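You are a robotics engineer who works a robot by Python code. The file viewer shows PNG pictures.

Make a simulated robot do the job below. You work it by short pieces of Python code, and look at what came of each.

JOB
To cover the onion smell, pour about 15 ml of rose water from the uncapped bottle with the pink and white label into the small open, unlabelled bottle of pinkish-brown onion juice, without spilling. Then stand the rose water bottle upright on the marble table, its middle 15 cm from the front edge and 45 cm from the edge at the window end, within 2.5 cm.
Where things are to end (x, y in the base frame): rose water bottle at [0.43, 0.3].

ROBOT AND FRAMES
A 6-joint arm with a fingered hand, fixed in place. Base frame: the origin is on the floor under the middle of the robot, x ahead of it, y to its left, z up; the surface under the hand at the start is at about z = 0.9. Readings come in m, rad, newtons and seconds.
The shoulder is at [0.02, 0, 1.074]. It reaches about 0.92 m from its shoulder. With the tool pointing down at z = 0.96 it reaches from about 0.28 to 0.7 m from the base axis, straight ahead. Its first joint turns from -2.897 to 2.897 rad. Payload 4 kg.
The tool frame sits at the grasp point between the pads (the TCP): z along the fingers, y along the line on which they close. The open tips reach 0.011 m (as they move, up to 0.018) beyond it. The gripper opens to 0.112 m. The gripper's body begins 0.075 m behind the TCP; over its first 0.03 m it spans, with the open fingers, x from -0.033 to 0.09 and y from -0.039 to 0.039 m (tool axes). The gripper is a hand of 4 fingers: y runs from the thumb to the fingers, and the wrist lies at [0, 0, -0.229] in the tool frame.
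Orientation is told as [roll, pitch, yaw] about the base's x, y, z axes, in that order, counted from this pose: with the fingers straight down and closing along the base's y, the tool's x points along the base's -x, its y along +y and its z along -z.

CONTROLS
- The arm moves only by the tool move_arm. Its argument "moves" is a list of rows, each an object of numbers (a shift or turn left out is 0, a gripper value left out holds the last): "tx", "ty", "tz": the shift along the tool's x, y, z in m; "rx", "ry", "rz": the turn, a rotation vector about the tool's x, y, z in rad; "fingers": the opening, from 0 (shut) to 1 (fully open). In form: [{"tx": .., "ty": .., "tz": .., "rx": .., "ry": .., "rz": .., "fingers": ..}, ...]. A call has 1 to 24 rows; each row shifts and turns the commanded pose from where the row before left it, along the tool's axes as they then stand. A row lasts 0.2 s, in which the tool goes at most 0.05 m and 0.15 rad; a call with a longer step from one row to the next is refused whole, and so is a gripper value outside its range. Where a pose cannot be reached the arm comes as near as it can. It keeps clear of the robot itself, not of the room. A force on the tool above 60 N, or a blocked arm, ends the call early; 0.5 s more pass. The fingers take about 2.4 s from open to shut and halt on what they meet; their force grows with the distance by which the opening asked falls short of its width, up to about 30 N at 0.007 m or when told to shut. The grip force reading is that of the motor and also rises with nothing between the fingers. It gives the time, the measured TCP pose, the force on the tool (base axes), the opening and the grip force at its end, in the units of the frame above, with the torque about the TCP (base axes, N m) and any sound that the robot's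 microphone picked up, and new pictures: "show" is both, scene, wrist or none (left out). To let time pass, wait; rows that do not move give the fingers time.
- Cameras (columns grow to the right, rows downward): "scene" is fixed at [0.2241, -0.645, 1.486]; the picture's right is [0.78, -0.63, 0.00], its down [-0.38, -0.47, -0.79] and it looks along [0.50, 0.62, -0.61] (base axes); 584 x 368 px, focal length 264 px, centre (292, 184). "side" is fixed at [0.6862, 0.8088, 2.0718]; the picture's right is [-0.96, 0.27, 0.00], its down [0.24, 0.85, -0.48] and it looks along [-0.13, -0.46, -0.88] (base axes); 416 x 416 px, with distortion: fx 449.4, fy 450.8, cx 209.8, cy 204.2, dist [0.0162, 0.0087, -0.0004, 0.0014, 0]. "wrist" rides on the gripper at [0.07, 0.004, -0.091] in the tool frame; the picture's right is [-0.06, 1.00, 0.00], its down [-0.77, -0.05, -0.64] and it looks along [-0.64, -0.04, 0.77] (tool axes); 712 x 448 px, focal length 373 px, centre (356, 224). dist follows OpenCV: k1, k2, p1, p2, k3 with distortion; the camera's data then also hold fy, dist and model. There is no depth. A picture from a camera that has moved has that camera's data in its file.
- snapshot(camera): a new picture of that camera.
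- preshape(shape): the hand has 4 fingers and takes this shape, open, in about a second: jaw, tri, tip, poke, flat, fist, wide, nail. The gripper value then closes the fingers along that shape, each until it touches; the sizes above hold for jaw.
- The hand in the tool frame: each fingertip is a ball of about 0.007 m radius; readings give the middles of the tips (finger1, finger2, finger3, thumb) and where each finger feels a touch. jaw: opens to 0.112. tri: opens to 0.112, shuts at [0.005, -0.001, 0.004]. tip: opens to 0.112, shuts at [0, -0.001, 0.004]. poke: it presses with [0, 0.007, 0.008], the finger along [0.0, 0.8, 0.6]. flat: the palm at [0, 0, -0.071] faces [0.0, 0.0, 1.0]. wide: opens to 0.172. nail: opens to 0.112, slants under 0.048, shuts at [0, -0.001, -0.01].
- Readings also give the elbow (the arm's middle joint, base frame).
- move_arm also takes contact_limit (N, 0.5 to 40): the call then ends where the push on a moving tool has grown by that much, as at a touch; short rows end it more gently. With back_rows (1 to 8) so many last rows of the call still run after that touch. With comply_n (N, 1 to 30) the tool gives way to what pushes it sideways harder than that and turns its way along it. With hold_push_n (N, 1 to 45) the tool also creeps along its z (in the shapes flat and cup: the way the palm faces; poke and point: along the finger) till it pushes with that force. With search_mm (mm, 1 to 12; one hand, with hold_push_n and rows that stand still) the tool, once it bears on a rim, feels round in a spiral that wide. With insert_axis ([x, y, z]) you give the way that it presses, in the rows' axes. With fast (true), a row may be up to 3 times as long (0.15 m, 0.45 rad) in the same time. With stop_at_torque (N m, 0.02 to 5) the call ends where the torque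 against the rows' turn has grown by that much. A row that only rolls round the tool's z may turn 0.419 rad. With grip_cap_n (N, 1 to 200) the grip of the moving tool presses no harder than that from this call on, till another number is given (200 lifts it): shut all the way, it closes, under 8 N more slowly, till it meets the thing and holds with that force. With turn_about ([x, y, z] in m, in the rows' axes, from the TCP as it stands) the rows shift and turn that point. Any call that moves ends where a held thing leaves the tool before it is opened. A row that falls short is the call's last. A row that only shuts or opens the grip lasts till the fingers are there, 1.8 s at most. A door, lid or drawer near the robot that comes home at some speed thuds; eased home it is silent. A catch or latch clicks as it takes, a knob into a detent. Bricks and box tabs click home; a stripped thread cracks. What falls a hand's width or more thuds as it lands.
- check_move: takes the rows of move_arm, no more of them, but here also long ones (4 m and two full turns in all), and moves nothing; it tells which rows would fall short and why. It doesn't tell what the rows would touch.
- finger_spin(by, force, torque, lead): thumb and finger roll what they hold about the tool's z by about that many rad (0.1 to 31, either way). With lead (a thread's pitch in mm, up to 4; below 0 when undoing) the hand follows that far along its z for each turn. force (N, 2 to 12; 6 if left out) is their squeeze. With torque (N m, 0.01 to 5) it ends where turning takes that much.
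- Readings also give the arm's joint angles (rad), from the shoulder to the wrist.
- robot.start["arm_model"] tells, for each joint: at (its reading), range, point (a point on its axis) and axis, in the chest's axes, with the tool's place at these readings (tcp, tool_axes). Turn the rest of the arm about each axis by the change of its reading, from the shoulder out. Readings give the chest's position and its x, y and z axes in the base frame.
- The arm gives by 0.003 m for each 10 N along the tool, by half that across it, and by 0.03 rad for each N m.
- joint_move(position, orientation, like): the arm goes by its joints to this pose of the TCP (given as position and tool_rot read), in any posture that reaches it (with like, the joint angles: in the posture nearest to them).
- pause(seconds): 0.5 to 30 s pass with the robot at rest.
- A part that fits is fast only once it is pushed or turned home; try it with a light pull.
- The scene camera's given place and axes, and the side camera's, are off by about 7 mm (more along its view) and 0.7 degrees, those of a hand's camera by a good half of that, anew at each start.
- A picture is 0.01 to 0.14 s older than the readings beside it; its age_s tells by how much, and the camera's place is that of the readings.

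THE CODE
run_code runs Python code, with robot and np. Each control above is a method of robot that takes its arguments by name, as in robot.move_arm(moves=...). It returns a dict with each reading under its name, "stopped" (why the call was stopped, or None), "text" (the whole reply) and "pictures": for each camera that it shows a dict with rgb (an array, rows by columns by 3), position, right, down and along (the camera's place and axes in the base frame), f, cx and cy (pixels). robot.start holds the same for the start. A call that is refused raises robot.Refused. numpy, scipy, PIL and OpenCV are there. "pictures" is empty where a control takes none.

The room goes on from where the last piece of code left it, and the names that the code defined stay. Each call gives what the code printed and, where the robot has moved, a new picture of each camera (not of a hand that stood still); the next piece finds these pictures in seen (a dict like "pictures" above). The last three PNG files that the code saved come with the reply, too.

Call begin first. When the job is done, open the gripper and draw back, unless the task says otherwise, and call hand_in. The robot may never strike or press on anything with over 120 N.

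Request:
begin()

```text
The code runs in /workdir/runs/start0.
time: 0.0
position: [0.3183, -0.0755, 1.2708]
tool_rot: [0.001, 0.0, -0.001]
wrist_force: [0.5, -0.4, -0.4]
ft_torque: [-0.01, -0.02, -0.01]
grip_width: 0.1122
grip_force: 0.1
shape: jaw
fingertips: [[0.0192, 0.0618, 0.0052], [-0.0006, 0.0622, 0.0055], [-0.0187, 0.0616, 0.005], [-0.0002, -0.0629, 0.0029]]
joint angles: [0.248, -0.08, 0.0, 1.658, 0.003, 1.564, -1.822]
elbow: [0.0242, -0.0012, 1.4621]
chest position: [0.0008, -0.0009, 1.074]
chest axes: [[1.0, -0.0002, 0.0], [0.0002, 1.0, 0.0], [0.0, 0.0, 1.0]]
at 0 s; pictures: scene, wrist, side
```

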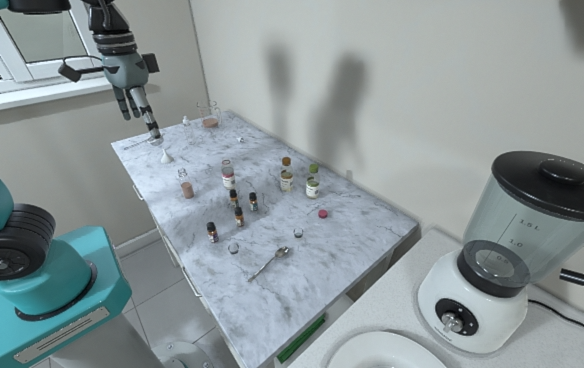

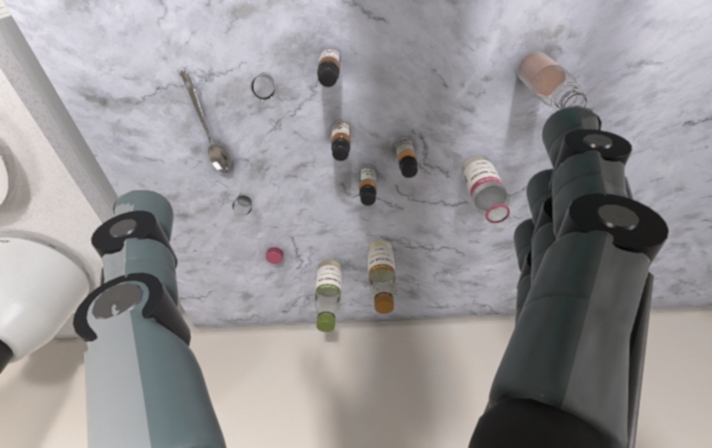

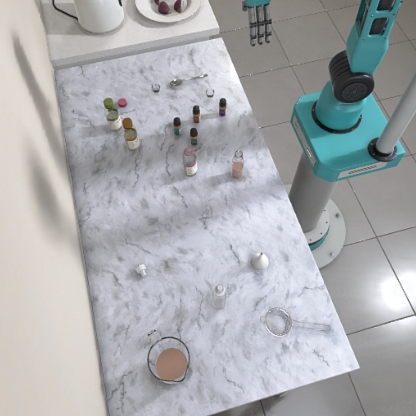

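```python
import numpy as np, cv2, os
from PIL import Image
s=robot.start
print(s.keys())
print(s['arm_model'])
for k,p in s['pictures'].items():
    print(k,{a:b for a,b in p.items() if a!='rgb'})
def save(img,name,box=None,scale=3):
    im=Image.fromarray(np.asarray(img).astype(np.uint8))
    if box: im=im.crop(box)
    im=im.resize((int(im.width*scale),int(im.height*scale)),Image.LANCZOS)
    im.save(name)
save(s['pictures']['scene']['rgb'],'a.png',(100,80,360,300),5)
save(s['pictures']['wrist']['rgb'],'b.png',(400,20,660,260),5)
save(s['pictures']['side']['rgb'],'c.png',(60,60,300,260),5)
print(os.getcwd())
```

```text
dict_keys(['stopped', 'text', 'time', 'position', 'tool_rot', 'wrist_force', 'ft_torque', 'grip_width', 'grip_force', 'shape', 'fingertips', 'joint angles', 'elbow', 'chest position', 'chest axes', 'pictures', 'arm_model'])
{'at': [0.24836, -0.08029, 0.0, 1.65859, 0.00262, 1.56329, -1.8216], 'range': [[-2.86234, 2.86234], [-1.46608, 2.05949], [0.0, 0.0], [0.03491, 2.56563], [-1.46608, 1.46608], [-2.00713, 2.00713], [-3.00197, 3.00197]], 'point': [[0.02, 0.0, -0.1647], [0.02, 0.0, 0.0], [0.0109, 0.0023, 0.1162], [0.0258, -0.0015, 0.3902], [0.2431, -0.0566, 0.4258], [0.3183, -0.0759, 0.4252], [0.3183, -0.0759, 0.3552]], 'axis': [[0.0, 0.0, -1.0], [0.2458, 0.9693, 0.0], [0.0, 0.0, 0.0], [0.2458, 0.9693, 0.0], [-0.0073, 0.0018, -1.0], [0.2484, 0.9687, 0.0], [0.0, 0.0, -1.0]], 'slides': [False, False, False, False, False, False, False], 'tcp': [0.3183, -0.0759, 0.1965], 'tool_axes': [[-1.0, 0.0002, 0.0], [0.0002, 1.0, 0.0], [0.0, 0.0, -1.0]]}
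scene {'position': array([ 0.2241, -0.645 ,  1.486 ]), 'right': array([ 0.7753, -0.6315,  0.    ]), 'down': array([-0.3834, -0.4707, -0.7947]), 'along': array([ 0.5019,  0.6161, -0.607 ]), 'f': 263.7, 'cx': 292.0, 'cy': 184.0, 'age_s': 0.123}
wrist {'position': array([ 0.2475, -0.0711,  1.3605]), 'right': array([6.360e-02, 9.979e-01, 8.000e-04]), 'down': array([ 0.7647, -0.0493,  0.6426]), 'along': array([ 0.6413, -0.0403, -0.7662]), 'f': 373.4, 'cx': 356.0, 'cy': 224.0, 'age_s': 0.022}
side {'position': array([0.6862, 0.8088, 2.0718]), 'right': array([-0.9632,  0.269 ,  0.    ]), 'down': array([ 0.2362,  0.8458, -0.4784]), 'along': array([-0.1287, -0.4608, -0.8781]), 'f': 449.4, 'cx': 209.8, 'cy': 204.2, 'fy': 450.8, 'dist': array([ 0.0162,  0.0087, -0.0004,  0.0014,  0.    ]), 'model': 'radial', 'age_s': 0.116}
/workdir/runs/start0
at 0 s; pictures: a.png, b.png, c.png
```

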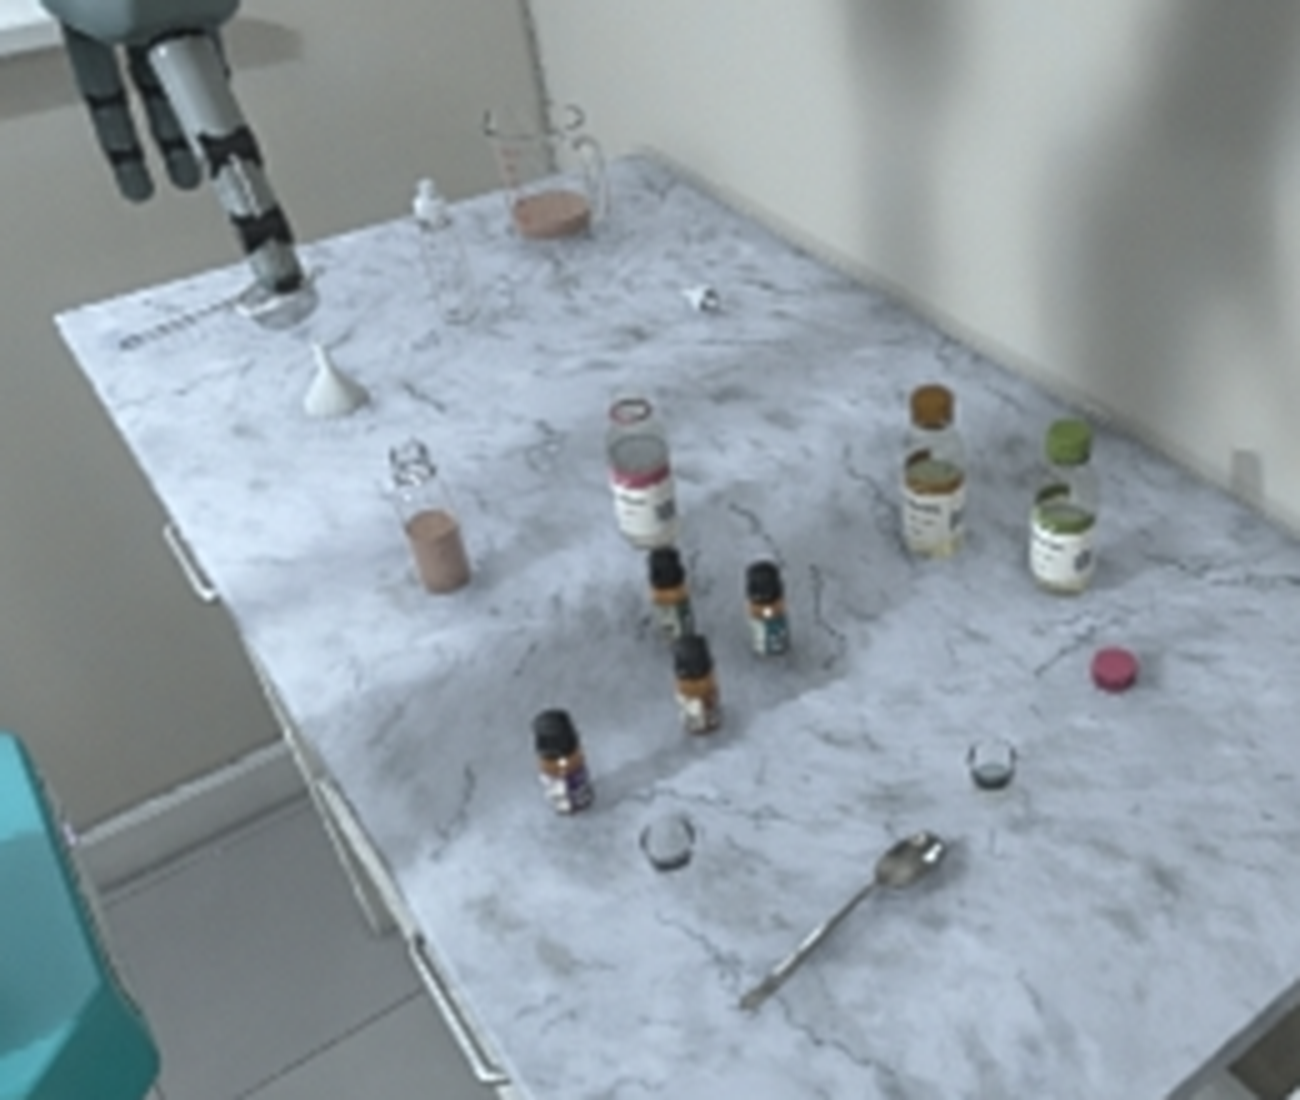

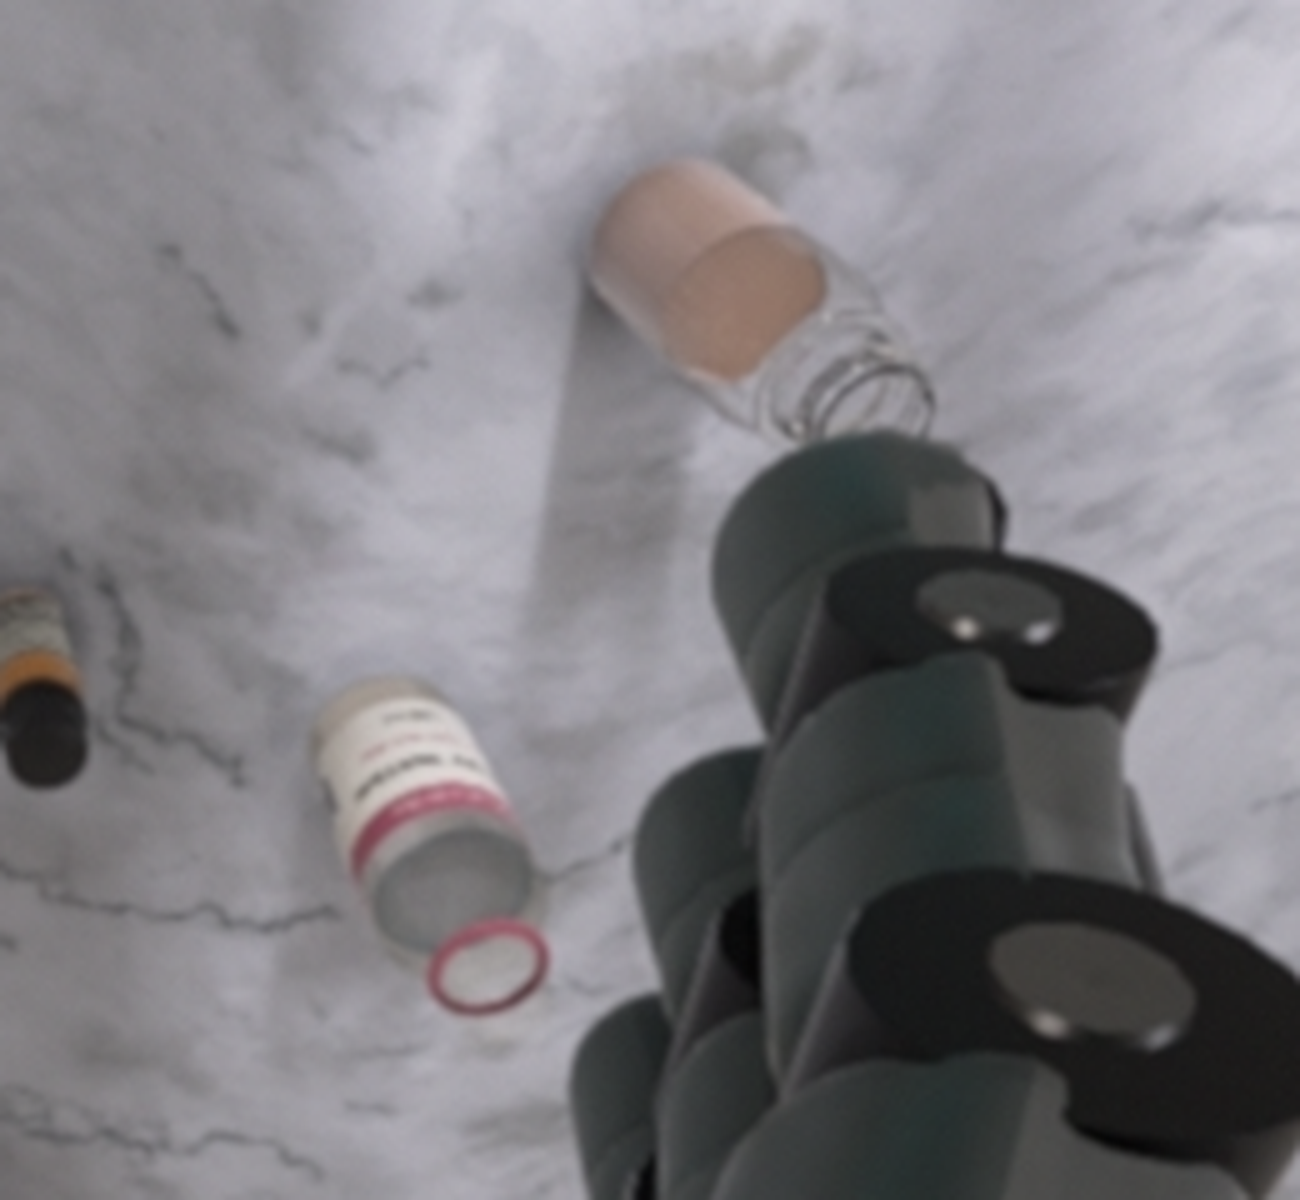

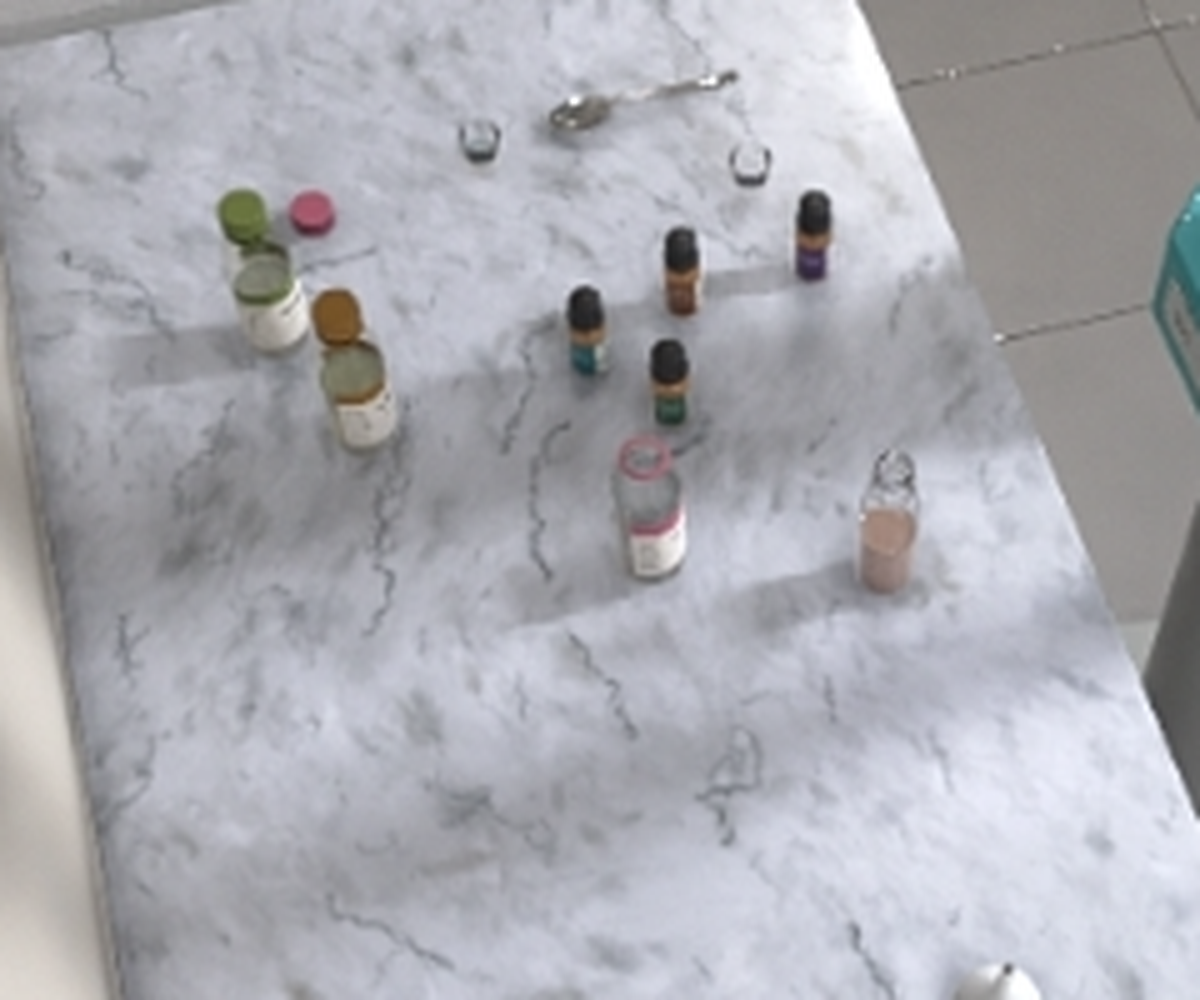

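```python
from scipy.spatial.transform import Rotation as Rot
np.set_printoptions(precision=4,suppress=True)
def ray(c,u,v):
    if 'dist' in c:
        K=np.array([[c['f'],0,c['cx']],[0,c.get('fy',c['f']),c['cy']],[0,0,1]])
        x,y=cv2.undistortPoints(np.array([[[u,v]]],float),K,np.array(c['dist'],float))[0,0]
    else:
        x=(u-c['cx'])/c['f'];y=(v-c['cy'])/c['f']
    d=np.array(c['along'])+x*np.array(c['right'])+y*np.array(c['down'])
    return np.array(c['position']),d/np.linalg.norm(d)
def proj(c,P):
    P=np.atleast_2d(P)-np.array(c['position'])
    Q=np.stack([P@c['right'],P@c['down'],P@c['along']],1)
    if 'dist' in c:
        K=np.array([[c['f'],0,c['cx']],[0,c.get('fy',c['f']),c['cy']],[0,0,1]])
        return cv2.projectPoints(Q,np.zeros(3),np.zeros(3),K,np.array(c['dist'],float))[0][:,0]
    return np.stack([c['cx']+c['f']*Q[:,0]/Q[:,2],c['cy']+c['f']*Q[:,1]/Q[:,2]],1)
def onz(c,u,v,z):
    o,d=ray(c,u,v); return o+d*(z-o[2])/d[2]
def tri(obs):
    A=np.zeros((3,3));b=np.zeros(3);rs=[ray(*o) for o in obs]
    for o,d in rs:
        M=np.eye(3)-np.outer(d,d);A+=M;b+=M@o
    p=np.linalg.solve(A,b)
    return p,[round(float(np.linalg.norm(np.cross(p-o,d))),4) for o,d in rs]
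P0=s['pictures'];sc,wr,sd=P0['scene'],P0['wrist'],P0['side']
print('rose mouth',tri([(sc,100+630/5,80+410/5),(wr,400+489/5,20+967/5),(sd,60+645/5,60+457/5)]))
print('onion mouth',tri([(sc,100+408/5,80+452/5),(wr,400+875/5,20+415/5),(sd,60+894/5,60+467/5)]))
print('onion surf',tri([(sc,100+432/5,80+525/5),(wr,400+750/5,20+303/5),(sd,60+888/5,60+528/5)]))
print('pink cap',tri([(sc,100+1114/5,80+663/5),(wr,274.5,256.5),(sd,60+312/5,60+209/5)]))
for n,(u,v) in dict(c1=(359,368),c2=(222,38),c3=(55,68),funnel=(260,262),spray=(219,303),jug=(172,367),sieve=(279,322),pump=(141,271)).items():
    print(n,onz(sd,u,v,0.9))
for n,(u,v) in dict(black1=(815,205),black2=(682,240),black3=(586,300),black4=(669,352),amber=(338,308),green=(243,208)).items():
    print(n,onz(sd,60+u/5,60+v/5,0.96))
```

```text
rose mouth (array([0.5339, 0.0761, 1.0101]), [0.0091, 0.0044, 0.0098])
onion mouth (array([0.3993, 0.1216, 1.012 ]), [0.0098, 0.007, 0.0091])
onion surf (array([0.3999, 0.1226, 0.951 ]), [0.009, 0.0066, 0.0089])
pink cap (array([ 0.6865, -0.2402,  0.9146]), [0.0071, 0.0045, 0.0107])
c1 [0.2836 0.735  0.9   ]
c2 [ 0.2833 -0.4669  0.9   ]
c3 [ 0.8957 -0.481   0.9   ]
funnel [0.4293 0.4066 0.9   ]
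spray [0.571  0.4868 0.9   ]
jug [0.728  0.6097 0.9   ]
sieve [0.435  0.5765 0.9   ]
pump [0.7526 0.3437 0.9   ]
black1 [ 0.3812 -0.126   0.96  ]
black2 [ 0.4709 -0.1211  0.96  ]
black3 [ 0.5412 -0.0907  0.96  ]
black4 [ 0.5013 -0.0374  0.96  ]
amber [ 0.6921 -0.1262  0.96  ]
green [ 0.7359 -0.2223  0.96  ]
at 0 s; pictures: none, as the robot has not moved
```

```python
R0=np.diag([-1.,1,-1])
def Rof(rpy): return Rot.from_euler('xyz',rpy).as_matrix()@R0
def rpyof(R): return Rot.from_matrix(R@R0.T).as_euler('xyz')
am=s['arm_model'];CH=np.array([0,0,1.074])
def fk(q,links=False):
    R=np.eye(3);t=np.zeros(3);pts=[]
    for i in range(7):
        a=np.array(am['axis'][i]);p=np.array(am['point'][i])
        pts.append(R@p+t+CH)
        if np.linalg.norm(a)<.5: continue
        Ri=Rot.from_rotvec(a/np.linalg.norm(a)*(q[i]-am['at'][i])).as_matrix()
        t=t+R@(p-Ri@p);R=R@Ri
    P=R@np.array(am['tcp'])+t+CH;RR=R@np.array(am['tool_axes']).T
    return (P,RR,pts) if links else (P,RR)
from scipy.optimize import least_squares
idx=[0,1,3,4,5,6];lo=np.array([am['range'][i][0] for i in idx]);hi=np.array([am['range'][i][1] for i in idx])
def ik(P,R,q0):
    def f(x):
        q=np.zeros(7);q[idx]=x;p,r=fk(q)
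        return np.r_[p-P,0.2*Rot.from_matrix(r@R.T).as_rotvec()]
    x0=np.clip(np.array(q0)[idx],lo+1e-4,hi-1e-4)
    r=least_squares(f,x0,bounds=(lo,hi));q=np.zeros(7);q[idx]=r.x
    return q,np.linalg.norm(r.fun)
class St: pass
S=St();S.last=s;S.P=np.array(s['position']);S.R=Rof(s['tool_rot'])   # commanded pose
def rows_between(P,R,P1,R1,step=0.03,astep=0.1,fingers=None,nmin=1):
    rv=Rot.from_matrix(R.T@R1).as_rotvec()
    n=max(nmin,int(np.ceil(np.linalg.norm(P1-P)/step)),int(np.ceil(np.linalg.norm(rv)/astep)))
    rows=[];Rc=R.copy()
    for i in range(n):
        t=Rc.T@(P1-P)/n;r=rv/n
        row=dict(tx=float(t[0]),ty=float(t[1]),tz=float(t[2]),rx=float(r[0]),ry=float(r[1]),rz=float(r[2]))
        if fingers is not None: row['fingers']=fingers
        rows.append(row);Rc=Rc@Rot.from_rotvec(r).as_matrix()
    return rows
def report(r):
    print('t',r['time'],'pos',np.array(r['position']),'err mm',(np.array(r['position'])-S.P)*1000,'rot err',Rot.from_matrix(Rof(r['tool_rot'])@S.R.T).as_rotvec(),'F',r['wrist_force'],'w',r['grip_width'],'gf',r['grip_force'],'stop',r['stopped'],'q',r['joint angles'])
def go(P1,R1=None,step=0.03,astep=0.1,fingers=None,show=None,nmin=1,quiet=False,**kw):
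    P1=np.array(P1,float);R1=S.R if R1 is None else R1
    rows=rows_between(S.P,S.R,P1,R1,step,astep,fingers,nmin)
    for i in range(0,len(rows),24):
        a=dict(moves=rows[i:i+24],**kw)
        if show and i+24>=len(rows): a['show']=show
        r=robot.move_arm(**a);S.last=r
        if r['stopped']:
            print('STOPPED',r['text']);S.P=np.array(r['position']);S.R=Rof(r['tool_rot']);return r
    S.P=P1;S.R=R1
    if not quiet: report(r)
    return r
def ori(az,down,roll=0):
    # tool z points at azimuth az (deg), 'down' deg below horizontal; tool x up; roll about tool z
    a,d=np.radians([az,down])
    z=np.array([np.cos(a)*np.cos(d),np.sin(a)*np.cos(d),-np.sin(d)])
    x=np.array([np.cos(a)*np.sin(d),np.sin(a)*np.sin(d),np.cos(d)])
    R=np.stack([x,np.cross(z,x),z],1)
    return R@Rot.from_rotvec([0,0,np.radians(roll)]).as_matrix()
views=[]
def look():
    r=robot.snapshot(camera='wrist');c=r['pictures']['wrist'];c['P']=np.array(S.last['position']);c['R']=Rof(S.last['tool_rot']);c['Pc']=S.P.copy();c['Rc']=S.R.copy();views.append(c);return c
r=robot.snapshot(camera='wrist');print(r.keys());print(r['text'])
c=look()
for az in (0,20,40,-30,-60,-90):
  for dn in (0,15,30,45):
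    R=ori(az,dn);best=None
    for q0 in ([0,0.5,0,2,0,-1,1.5],[0,0.5,0,2,0,-1,-1.5],[0,0.5,0,2,1,1,0],[0,0.5,0,2,-1,1,0],[0,0.5,0,2,1,-1,0],[0,0.5,0,2,-1,-1,0]):
        q,e=ik(np.array([0.534,0.076,0.965]),R,q0)
        if best is None or e<best[1]-1e-4: best=(q,e)
    print(az,dn,best[0],round(best[1],4))
```

```text
dict_keys(['stopped', 'text', 'taken', 'pictures'])
taken
0 0 [-0.1446  0.9887  0.      2.4547 -0.4554 -1.9045  1.1375] 0.0
0 15 [-0.0236  0.9071  0.      2.5079 -1.0974 -1.5964  0.4797] 0.0
0 30 [-0.3443  0.6241  0.      2.4194  0.4685 -0.8668  2.1165] 0.0
0 45 [-0.2544  0.5075  0.      2.2811  0.1951 -0.409   1.8311] 0.0
20 0 [-0.141   1.0062  0.      2.4455  0.6054 -1.9423  2.1436] 0.0
20 15 [ 0.2527  0.9513  0.      2.4916 -1.4661 -0.9856 -0.0812] 0.0106
20 30 [ 0.1071  0.6405  0.      2.4108 -0.5915 -0.8173  0.8747] 0.0
20 45 [-0.0015  0.5136  0.      2.2733 -0.2632 -0.3874  1.2185] 0.0
40 0 [ 0.4375  1.0406  0.      2.2448 -1.4661 -0.3954 -0.0896] 0.0334
40 15 [ 0.4063  0.9541  0.      2.323  -1.3455 -0.484  -0.0172] 0.0
40 30 [ 0.3096  0.7179  0.      2.2748 -0.9154 -0.3931  0.4386] 0.0
40 45 [ 0.1809  0.5781  0.      2.1693 -0.5828 -0.1454  0.769 ] 0.0
-30 0 [-0.751   1.0717  0.      2.0604  1.4661 -0.2063  3.002 ] 0.0393
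-30 15 [-0.7175  0.9193  0.      2.2037  1.2599 -0.2943  3.002 ] 0.0094
-30 30 [-0.6385  0.7417  0.      2.2016  0.9586 -0.2412  2.7558] 0.0
-30 45 [-0.5142  0.6064  0.      2.1139  0.6554 -0.0387  2.476 ] 0.0
-60 0 [-0.7571  1.1125  0.      1.7763  1.4661  0.201   2.9168] 0.033
-60 15 [-0.7438  1.0593  0.      1.7101  1.3981  0.2949  2.8242] 0.0
-60 30 [-0.6854  0.8945  0.      1.7637  1.1545  0.3639  2.7793] 0.0
-60 45 [-0.5891  0.7617  0.      1.7759  0.9036  0.4552  2.725 ] 0.0
-90 0 [-0.6929  1.1116  0.      1.5508  1.4661  0.5115  2.7998] 0.0875
-90 15 [-0.667   1.0979  0.      1.4178  1.4661  0.6256  2.7176] 0.0516
-90 30 [-0.6272  1.0831  0.      1.2671  1.4661  0.7663  2.6013] 0.0199
-90 45 [-0.5668  1.0102  0.      1.2355  1.3318  0.9098  2.603 ] 0.0
at 0 s; pictures: none, as the robot has not moved
```

```python
r=go([0.33,0.11,1.10],Rof([0,0,0]));c1=look()
r=go([0.45,0.08,1.09],Rof([0,0,0]));c2=look()
save(c1['rgb'],'a.png',None,2);save(c2['rgb'],'b.png',None,2)
print(r['text'])
```

```text
t 2.3 pos [0.3289 0.111  1.1011] err mm [-1.1  1.   1.1] rot err [-0.001  0.    -0.002] F [0.0, 0.3, -0.1] w 0.1122 gf 0.1 stop None q [-0.346, 0.047, 0.0, 2.096, 0.002, 0.998, -1.227]
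t 3.8 pos [0.4492 0.0795 1.0883] err mm [-0.8 -0.5 -1.7] rot err [ 0.001  0.002 -0.001] F [0.2, -0.3, 0.0] w 0.1122 gf 0.1 stop None q [-0.182, 0.312, 0.0, 1.77, -0.002, 1.061, -1.388]
time: 3.8
position: [0.4492, 0.0795, 1.0883]
tool_rot: [0.001, 0.002, -0.001]
wrist_force: [0.2, -0.3, 0.0]
ft_torque: [0.02, 0.01, 0.01]
grip_width: 0.1122
grip_force: 0.1
shape: jaw
fingertips: [[0.0192, 0.0618, 0.0052], [-0.0006, 0.0622, 0.0055], [-0.0187, 0.0616, 0.005], [-0.0002, -0.0629, 0.0029]]
joint angles: [-0.182, 0.312, 0.0, 1.77, -0.002, 1.061, -1.388]
elbow: [0.1727, 0.0251, 1.4317]
joints allow a turn about the tool's z of: [4.363, -1.571]
chest position: [0.0009, -0.0009, 1.074]
chest axes: [[1.0, 0.0, -0.0001], [0.0, 1.0, 0.0], [0.0001, 0.0, 1.0]]
at 4 s; pictures: scene, wrist, side, a.png, b.png
```

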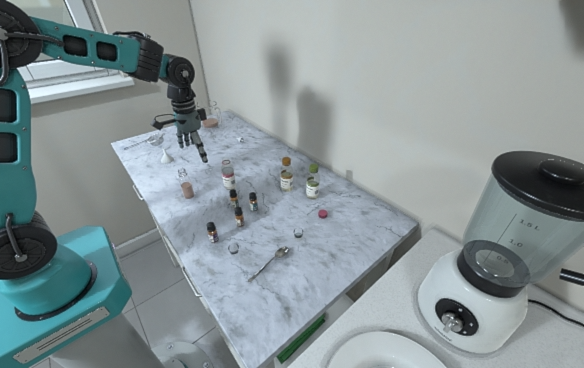

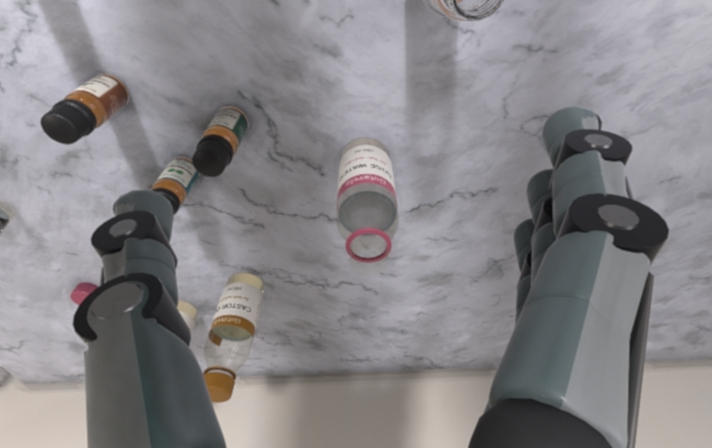

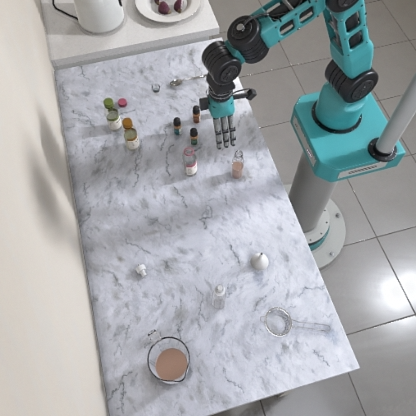

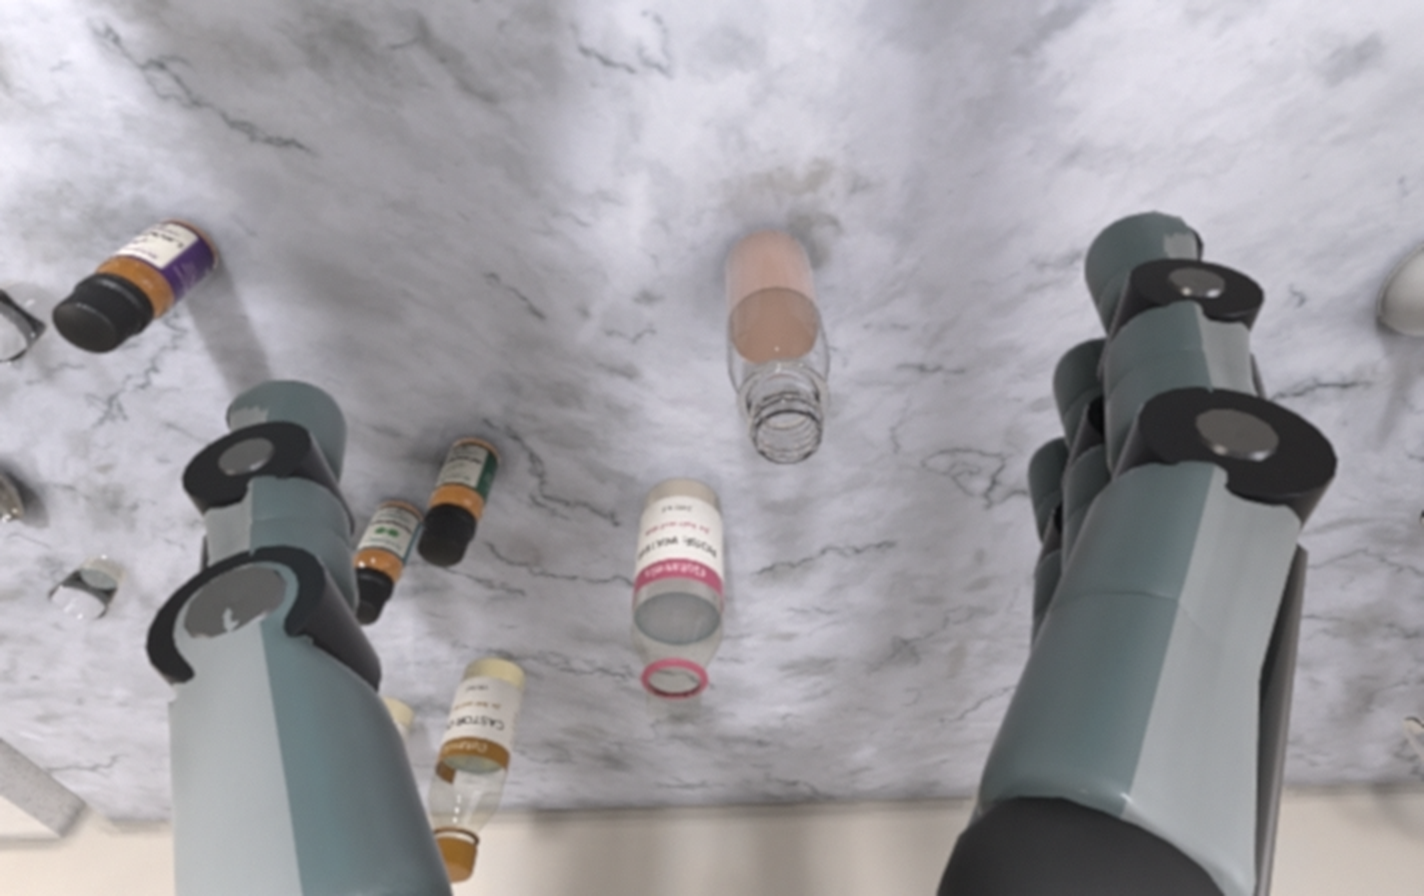

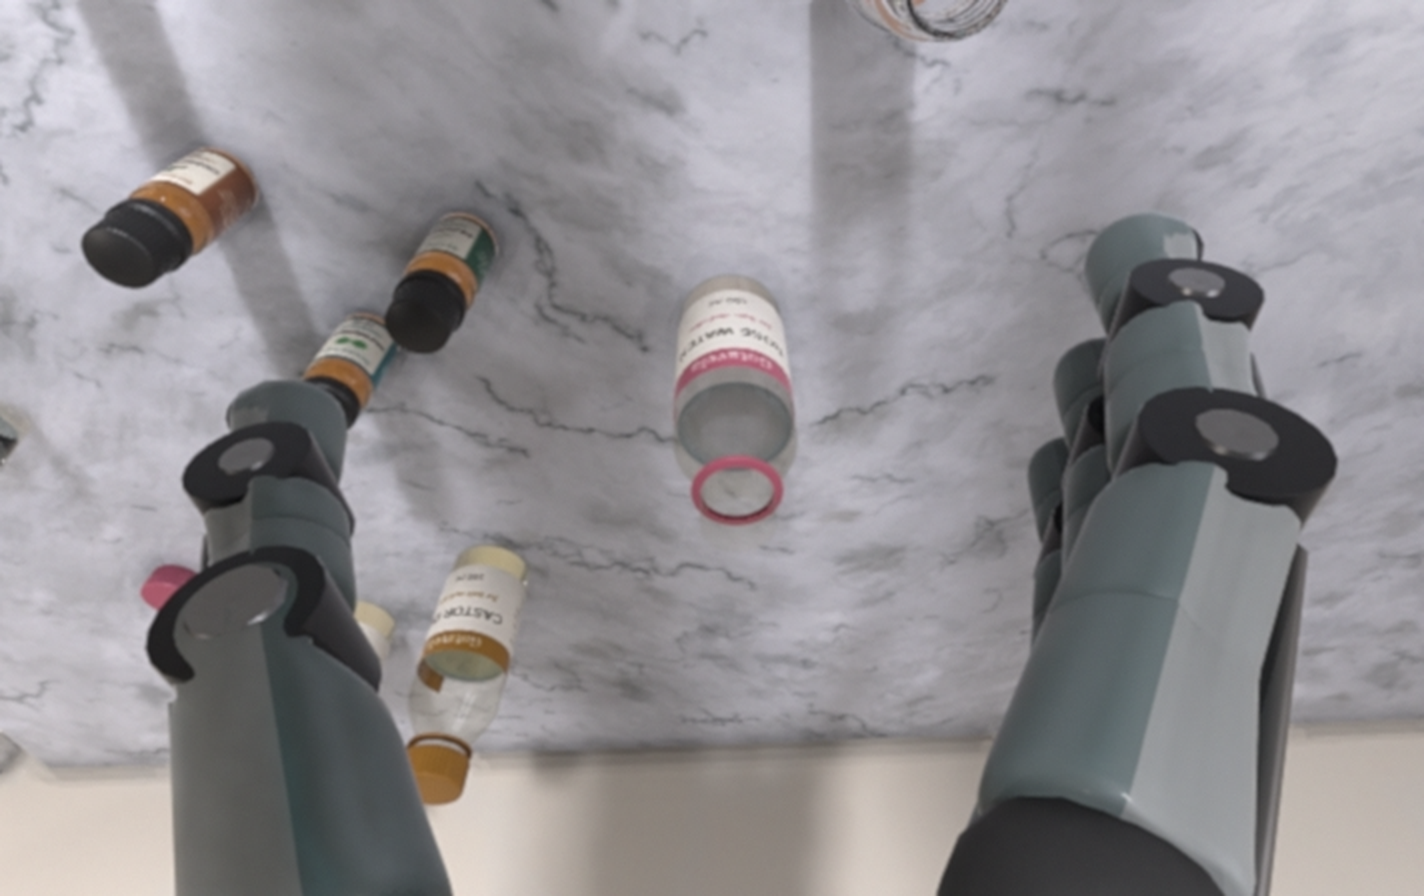

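```python
r=go([0.48,0.13,1.09],Rof([0,0,-np.pi/4]));c3=look()
r=go([0.47,0.16,1.09],Rof([0,0,-np.pi/2]));c4=look()
R=Rot.from_euler('x',-30,degrees=True).as_matrix()@Rof([0,0,-np.pi/2]);print(R)
print(robot.check_move(moves=rows_between(S.P,S.R,np.array([0.534,0.15,1.02]),R,1,3))['text'])
save(c3['rgb'],'a.png',None,2);save(c4['rgb'],'b.png',None,2)
```

```text
t 5.8 pos [0.4796 0.1298 1.0901] err mm [-0.4 -0.2  0.1] rot err [-0.0021  0.0035 -0.0026] F [0.4, -0.7, 0.7] w 0.1122 gf 0.0 stop None q [-0.278, 0.415, 0.0, 1.602, 0.003, 1.129, -0.51]
t 7.9 pos [0.4696 0.1612 1.0891] err mm [-0.4  1.2 -0.9] rot err [-0.002  -0.004  -0.0002] F [0.3, -0.4, 0.0] w 0.1122 gf 0.1 stop None q [-0.344, 0.41, 0.0, 1.611, 0.005, 1.117, 0.339]
[[-0.     1.     0.   ]
 [ 0.866  0.    -0.5  ]
 [-0.5   -0.    -0.866]]
every row is in reach
fingertips at the last pose, as now bent (base frame): [[0.596, 0.164, 1.006], [0.596, 0.147, 1.015], [0.596, 0.131, 1.025], [0.47, 0.148, 1.017]]
at 8 s; pictures: scene, wrist, side, a.png, b.png
```

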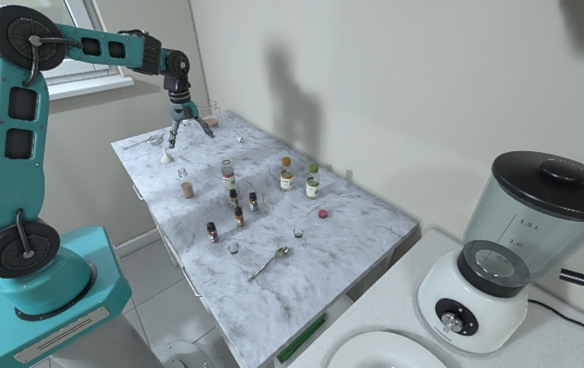

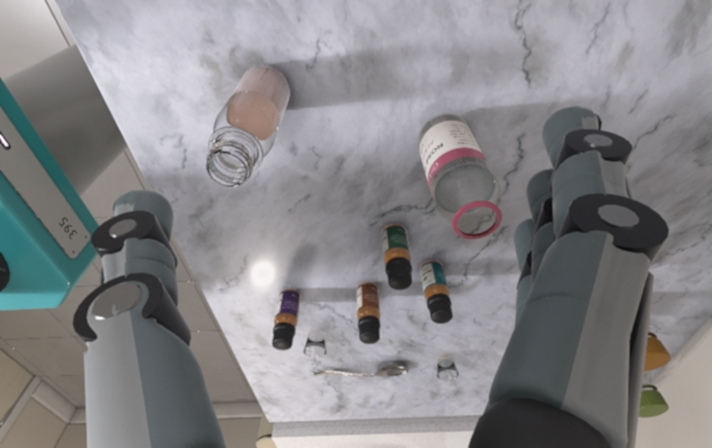

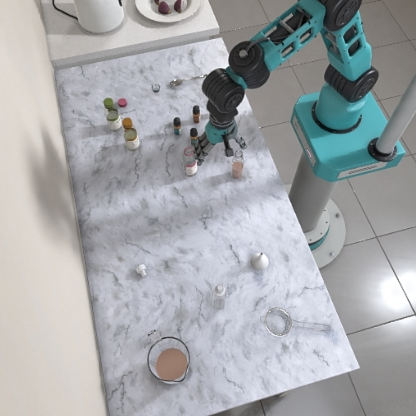

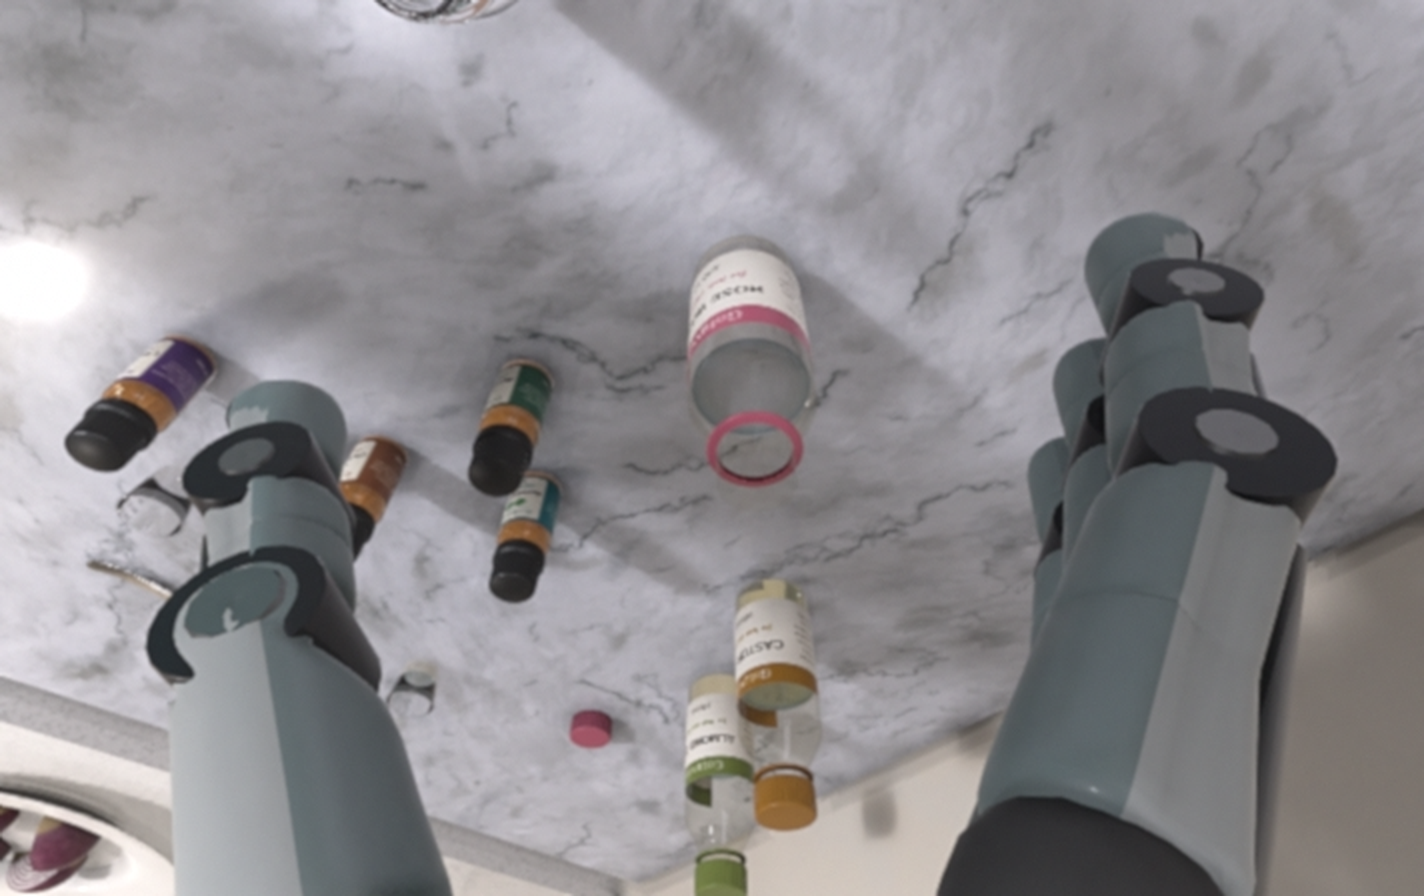

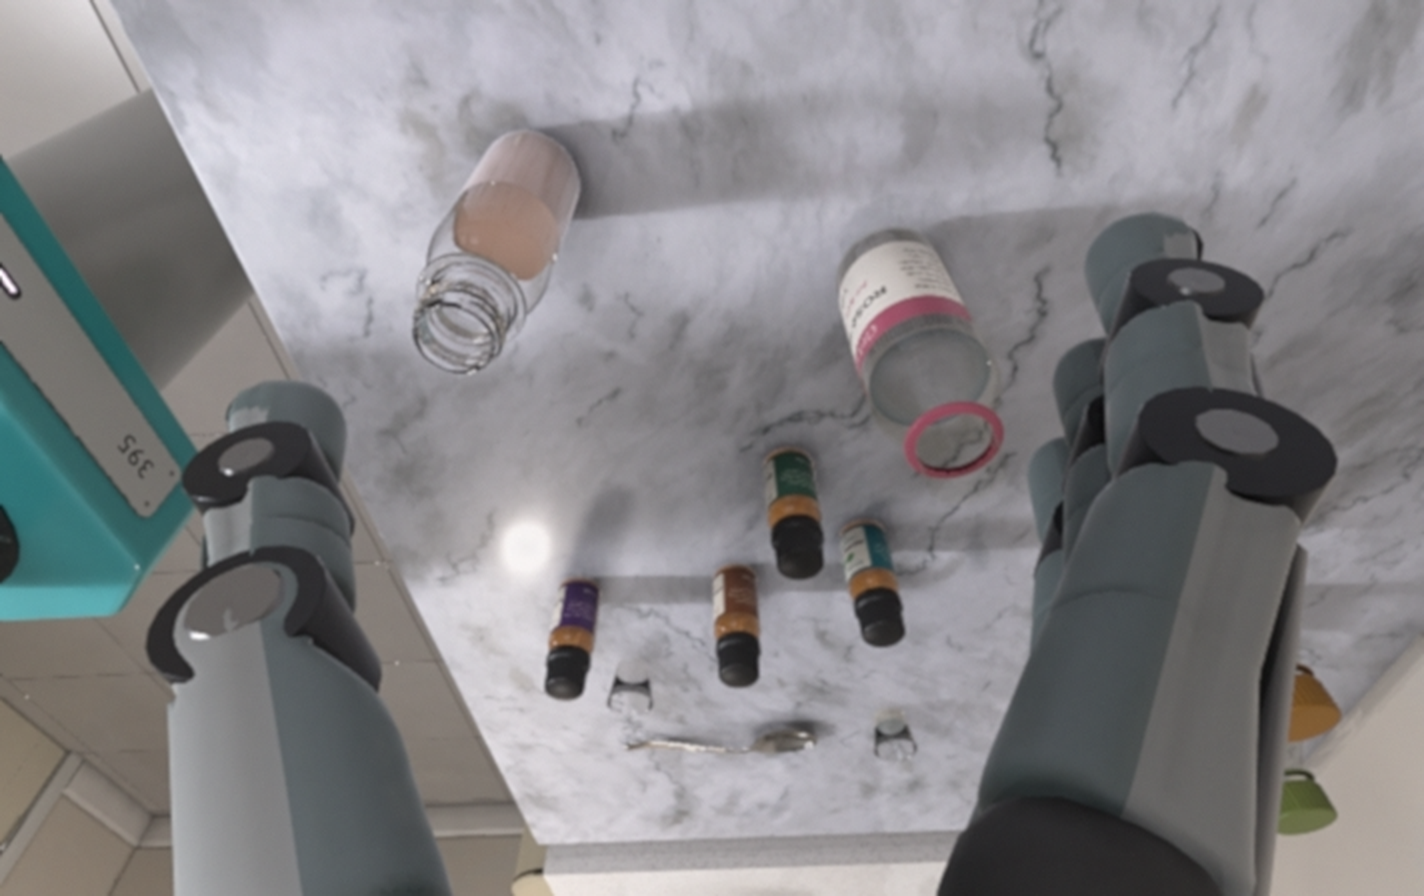

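```python
r=go([0.534,0.17,1.07],R);
r=go([0.534,0.145,1.02],R);c5=look()
save(c5['rgb'],'a.png',None,2)
```

```text
t 9.4 pos [0.5149 0.1655 1.0755] err mm [-19.1  -4.5   5.5] rot err [ 0.1626 -0.0046  0.0009] F [-0.9, 0.2, -0.7] w 0.1122 gf 0.1 stop None q [-0.602, 0.799, 0.0, 1.044, 1.354, 1.264, -0.714]
t 10.5 pos [0.5136 0.1493 1.0209] err mm [-20.4   4.3   0.9] rot err [ 0.1586 -0.0026  0.0021] F [-0.5, -0.4, 0.1] w 0.1122 gf 0.1 stop None q [-0.538, 0.71, 0.0, 1.391, 0.771, 1.114, -0.148]
at 10 s; pictures: scene, wrist, side, a.png
```

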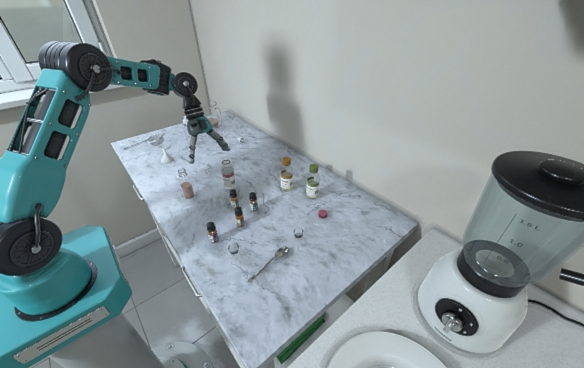

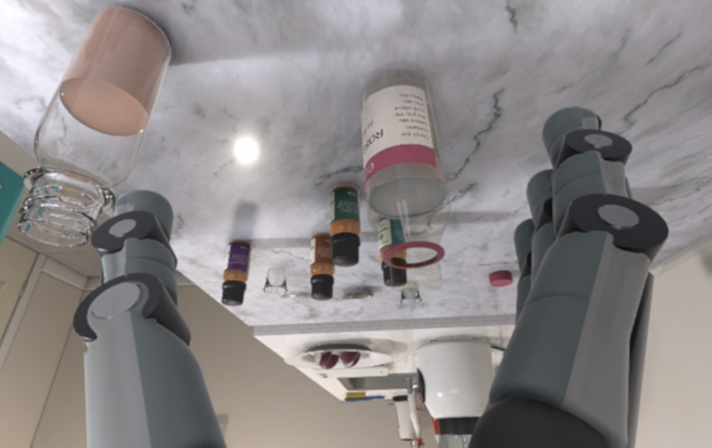

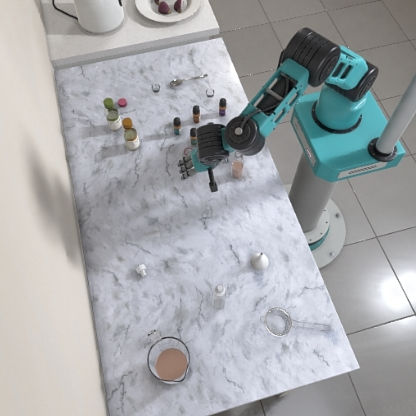

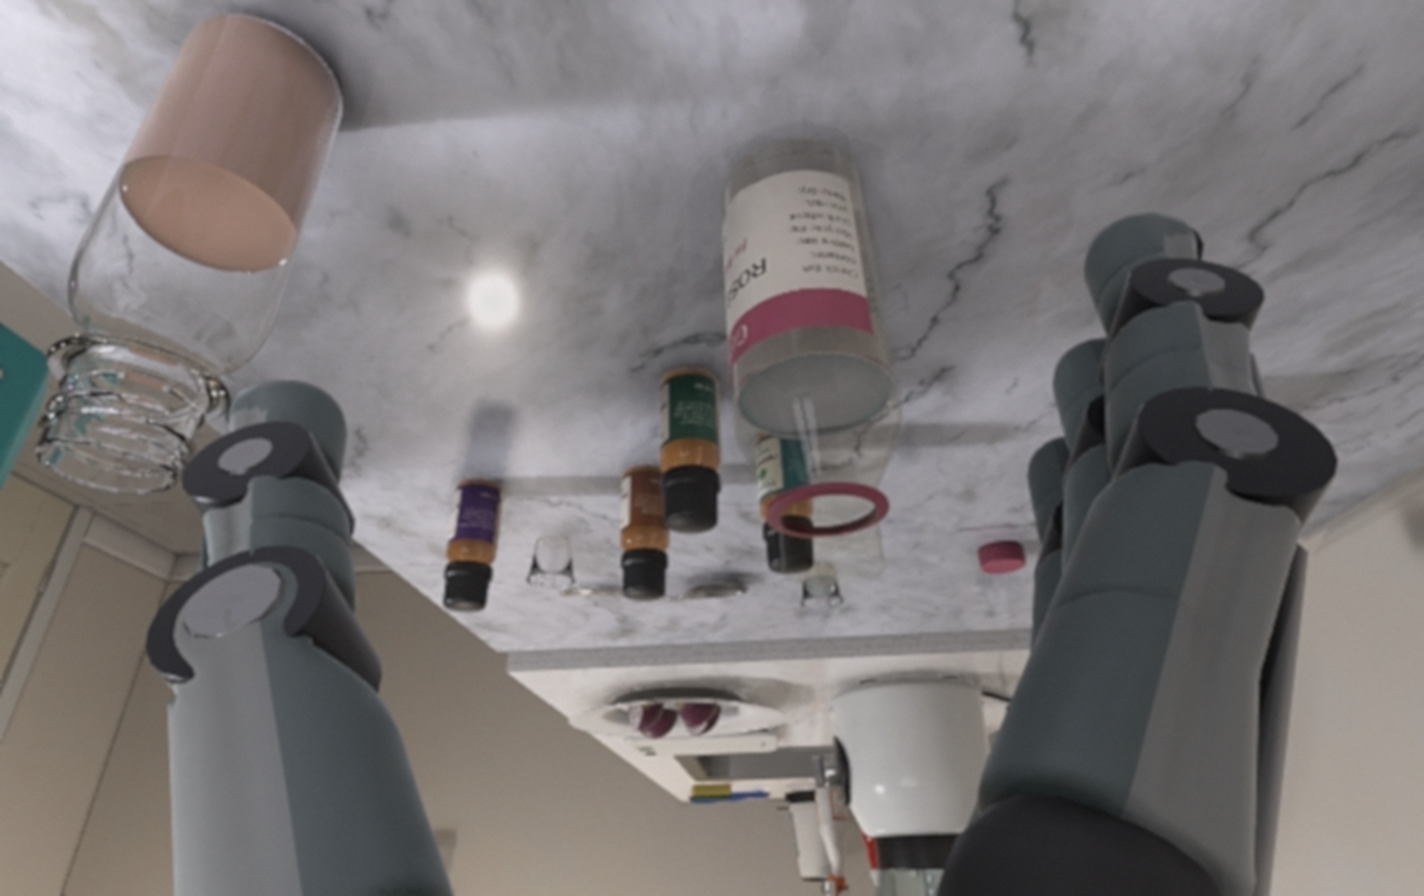

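```python
print(r['text'])
def sync():
    S.P=np.array(S.last['position']);S.R=Rof(S.last['tool_rot'])
sync()
def go(P1,R1=None,step=0.03,astep=0.1,fingers=None,show=None,nmin=1,quiet=False,check=True,**kw):
    P1=np.array(P1,float);R1=S.R if R1 is None else R1
    rows=rows_between(S.P,S.R,P1,R1,step,astep,fingers,nmin)
    for i in range(0,len(rows),24):
        a=dict(moves=rows[i:i+24],**kw)
        if check:
            t=robot.check_move(moves=a['moves'])['text']
            if not t.startswith('every row is in reach'):
                raise RuntimeError('check: '+t)
        if show and i+24>=len(rows): a['show']=show
        r=robot.move_arm(**a);S.last=r
        if r['stopped']:
            print('STOPPED',r['text']);sync();return r
    S.P=P1;S.R=R1
    if not quiet: report(r)
    e=np.linalg.norm(np.array(r['position'])-S.P);ea=Rot.from_matrix(Rof(r['tool_rot'])@S.R.T).magnitude()
    if e>0.005 or ea>0.03:
        print(r['text']);sync();raise RuntimeError('fell short')
    return r
def enh(img,box,scale,name,lo=1,hi=99,flip=False):
    a=np.asarray(img)[box[1]:box[3],box[0]:box[2]].astype(float)
    l,h=np.percentile(a,[lo,hi]);a=np.clip((a-l)/(h-l),0,1)*255
    if flip:a=a[::-1,::-1]
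    save(a,name,None,scale)
enh(c5['rgb'],(340,50,480,310),5,'a.png',10,99.5)
enh(c5['rgb'],(0,0,190,260),5,'b.png')
```

```text
time: 10.5
position: [0.5136, 0.1493, 1.0209]
tool_rot: [0.003, -0.365, -1.57]
wrist_force: [-0.5, -0.4, 0.1]
ft_torque: [0.01, 0.01, 0.01]
grip_width: 0.1122
grip_force: 0.1
shape: jaw
fingertips: [[0.0192, 0.0618, 0.0052], [-0.0006, 0.0622, 0.0055], [-0.0187, 0.0616, 0.005], [-0.0002, -0.0629, 0.0029]]
joint angles: [-0.538, 0.71, 0.0, 1.391, 0.771, 1.114, -0.148]
elbow: [0.2631, 0.1446, 1.3449]
joints allow a turn about the tool's z of: [3.142, -2.793]
chest position: [0.0008, -0.0009, 1.074]
chest axes: [[1.0, 0.0, 0.0], [0.0, 1.0, 0.0], [0.0, 0.0, 1.0]]
at 10 s; pictures: a.png, b.png
```

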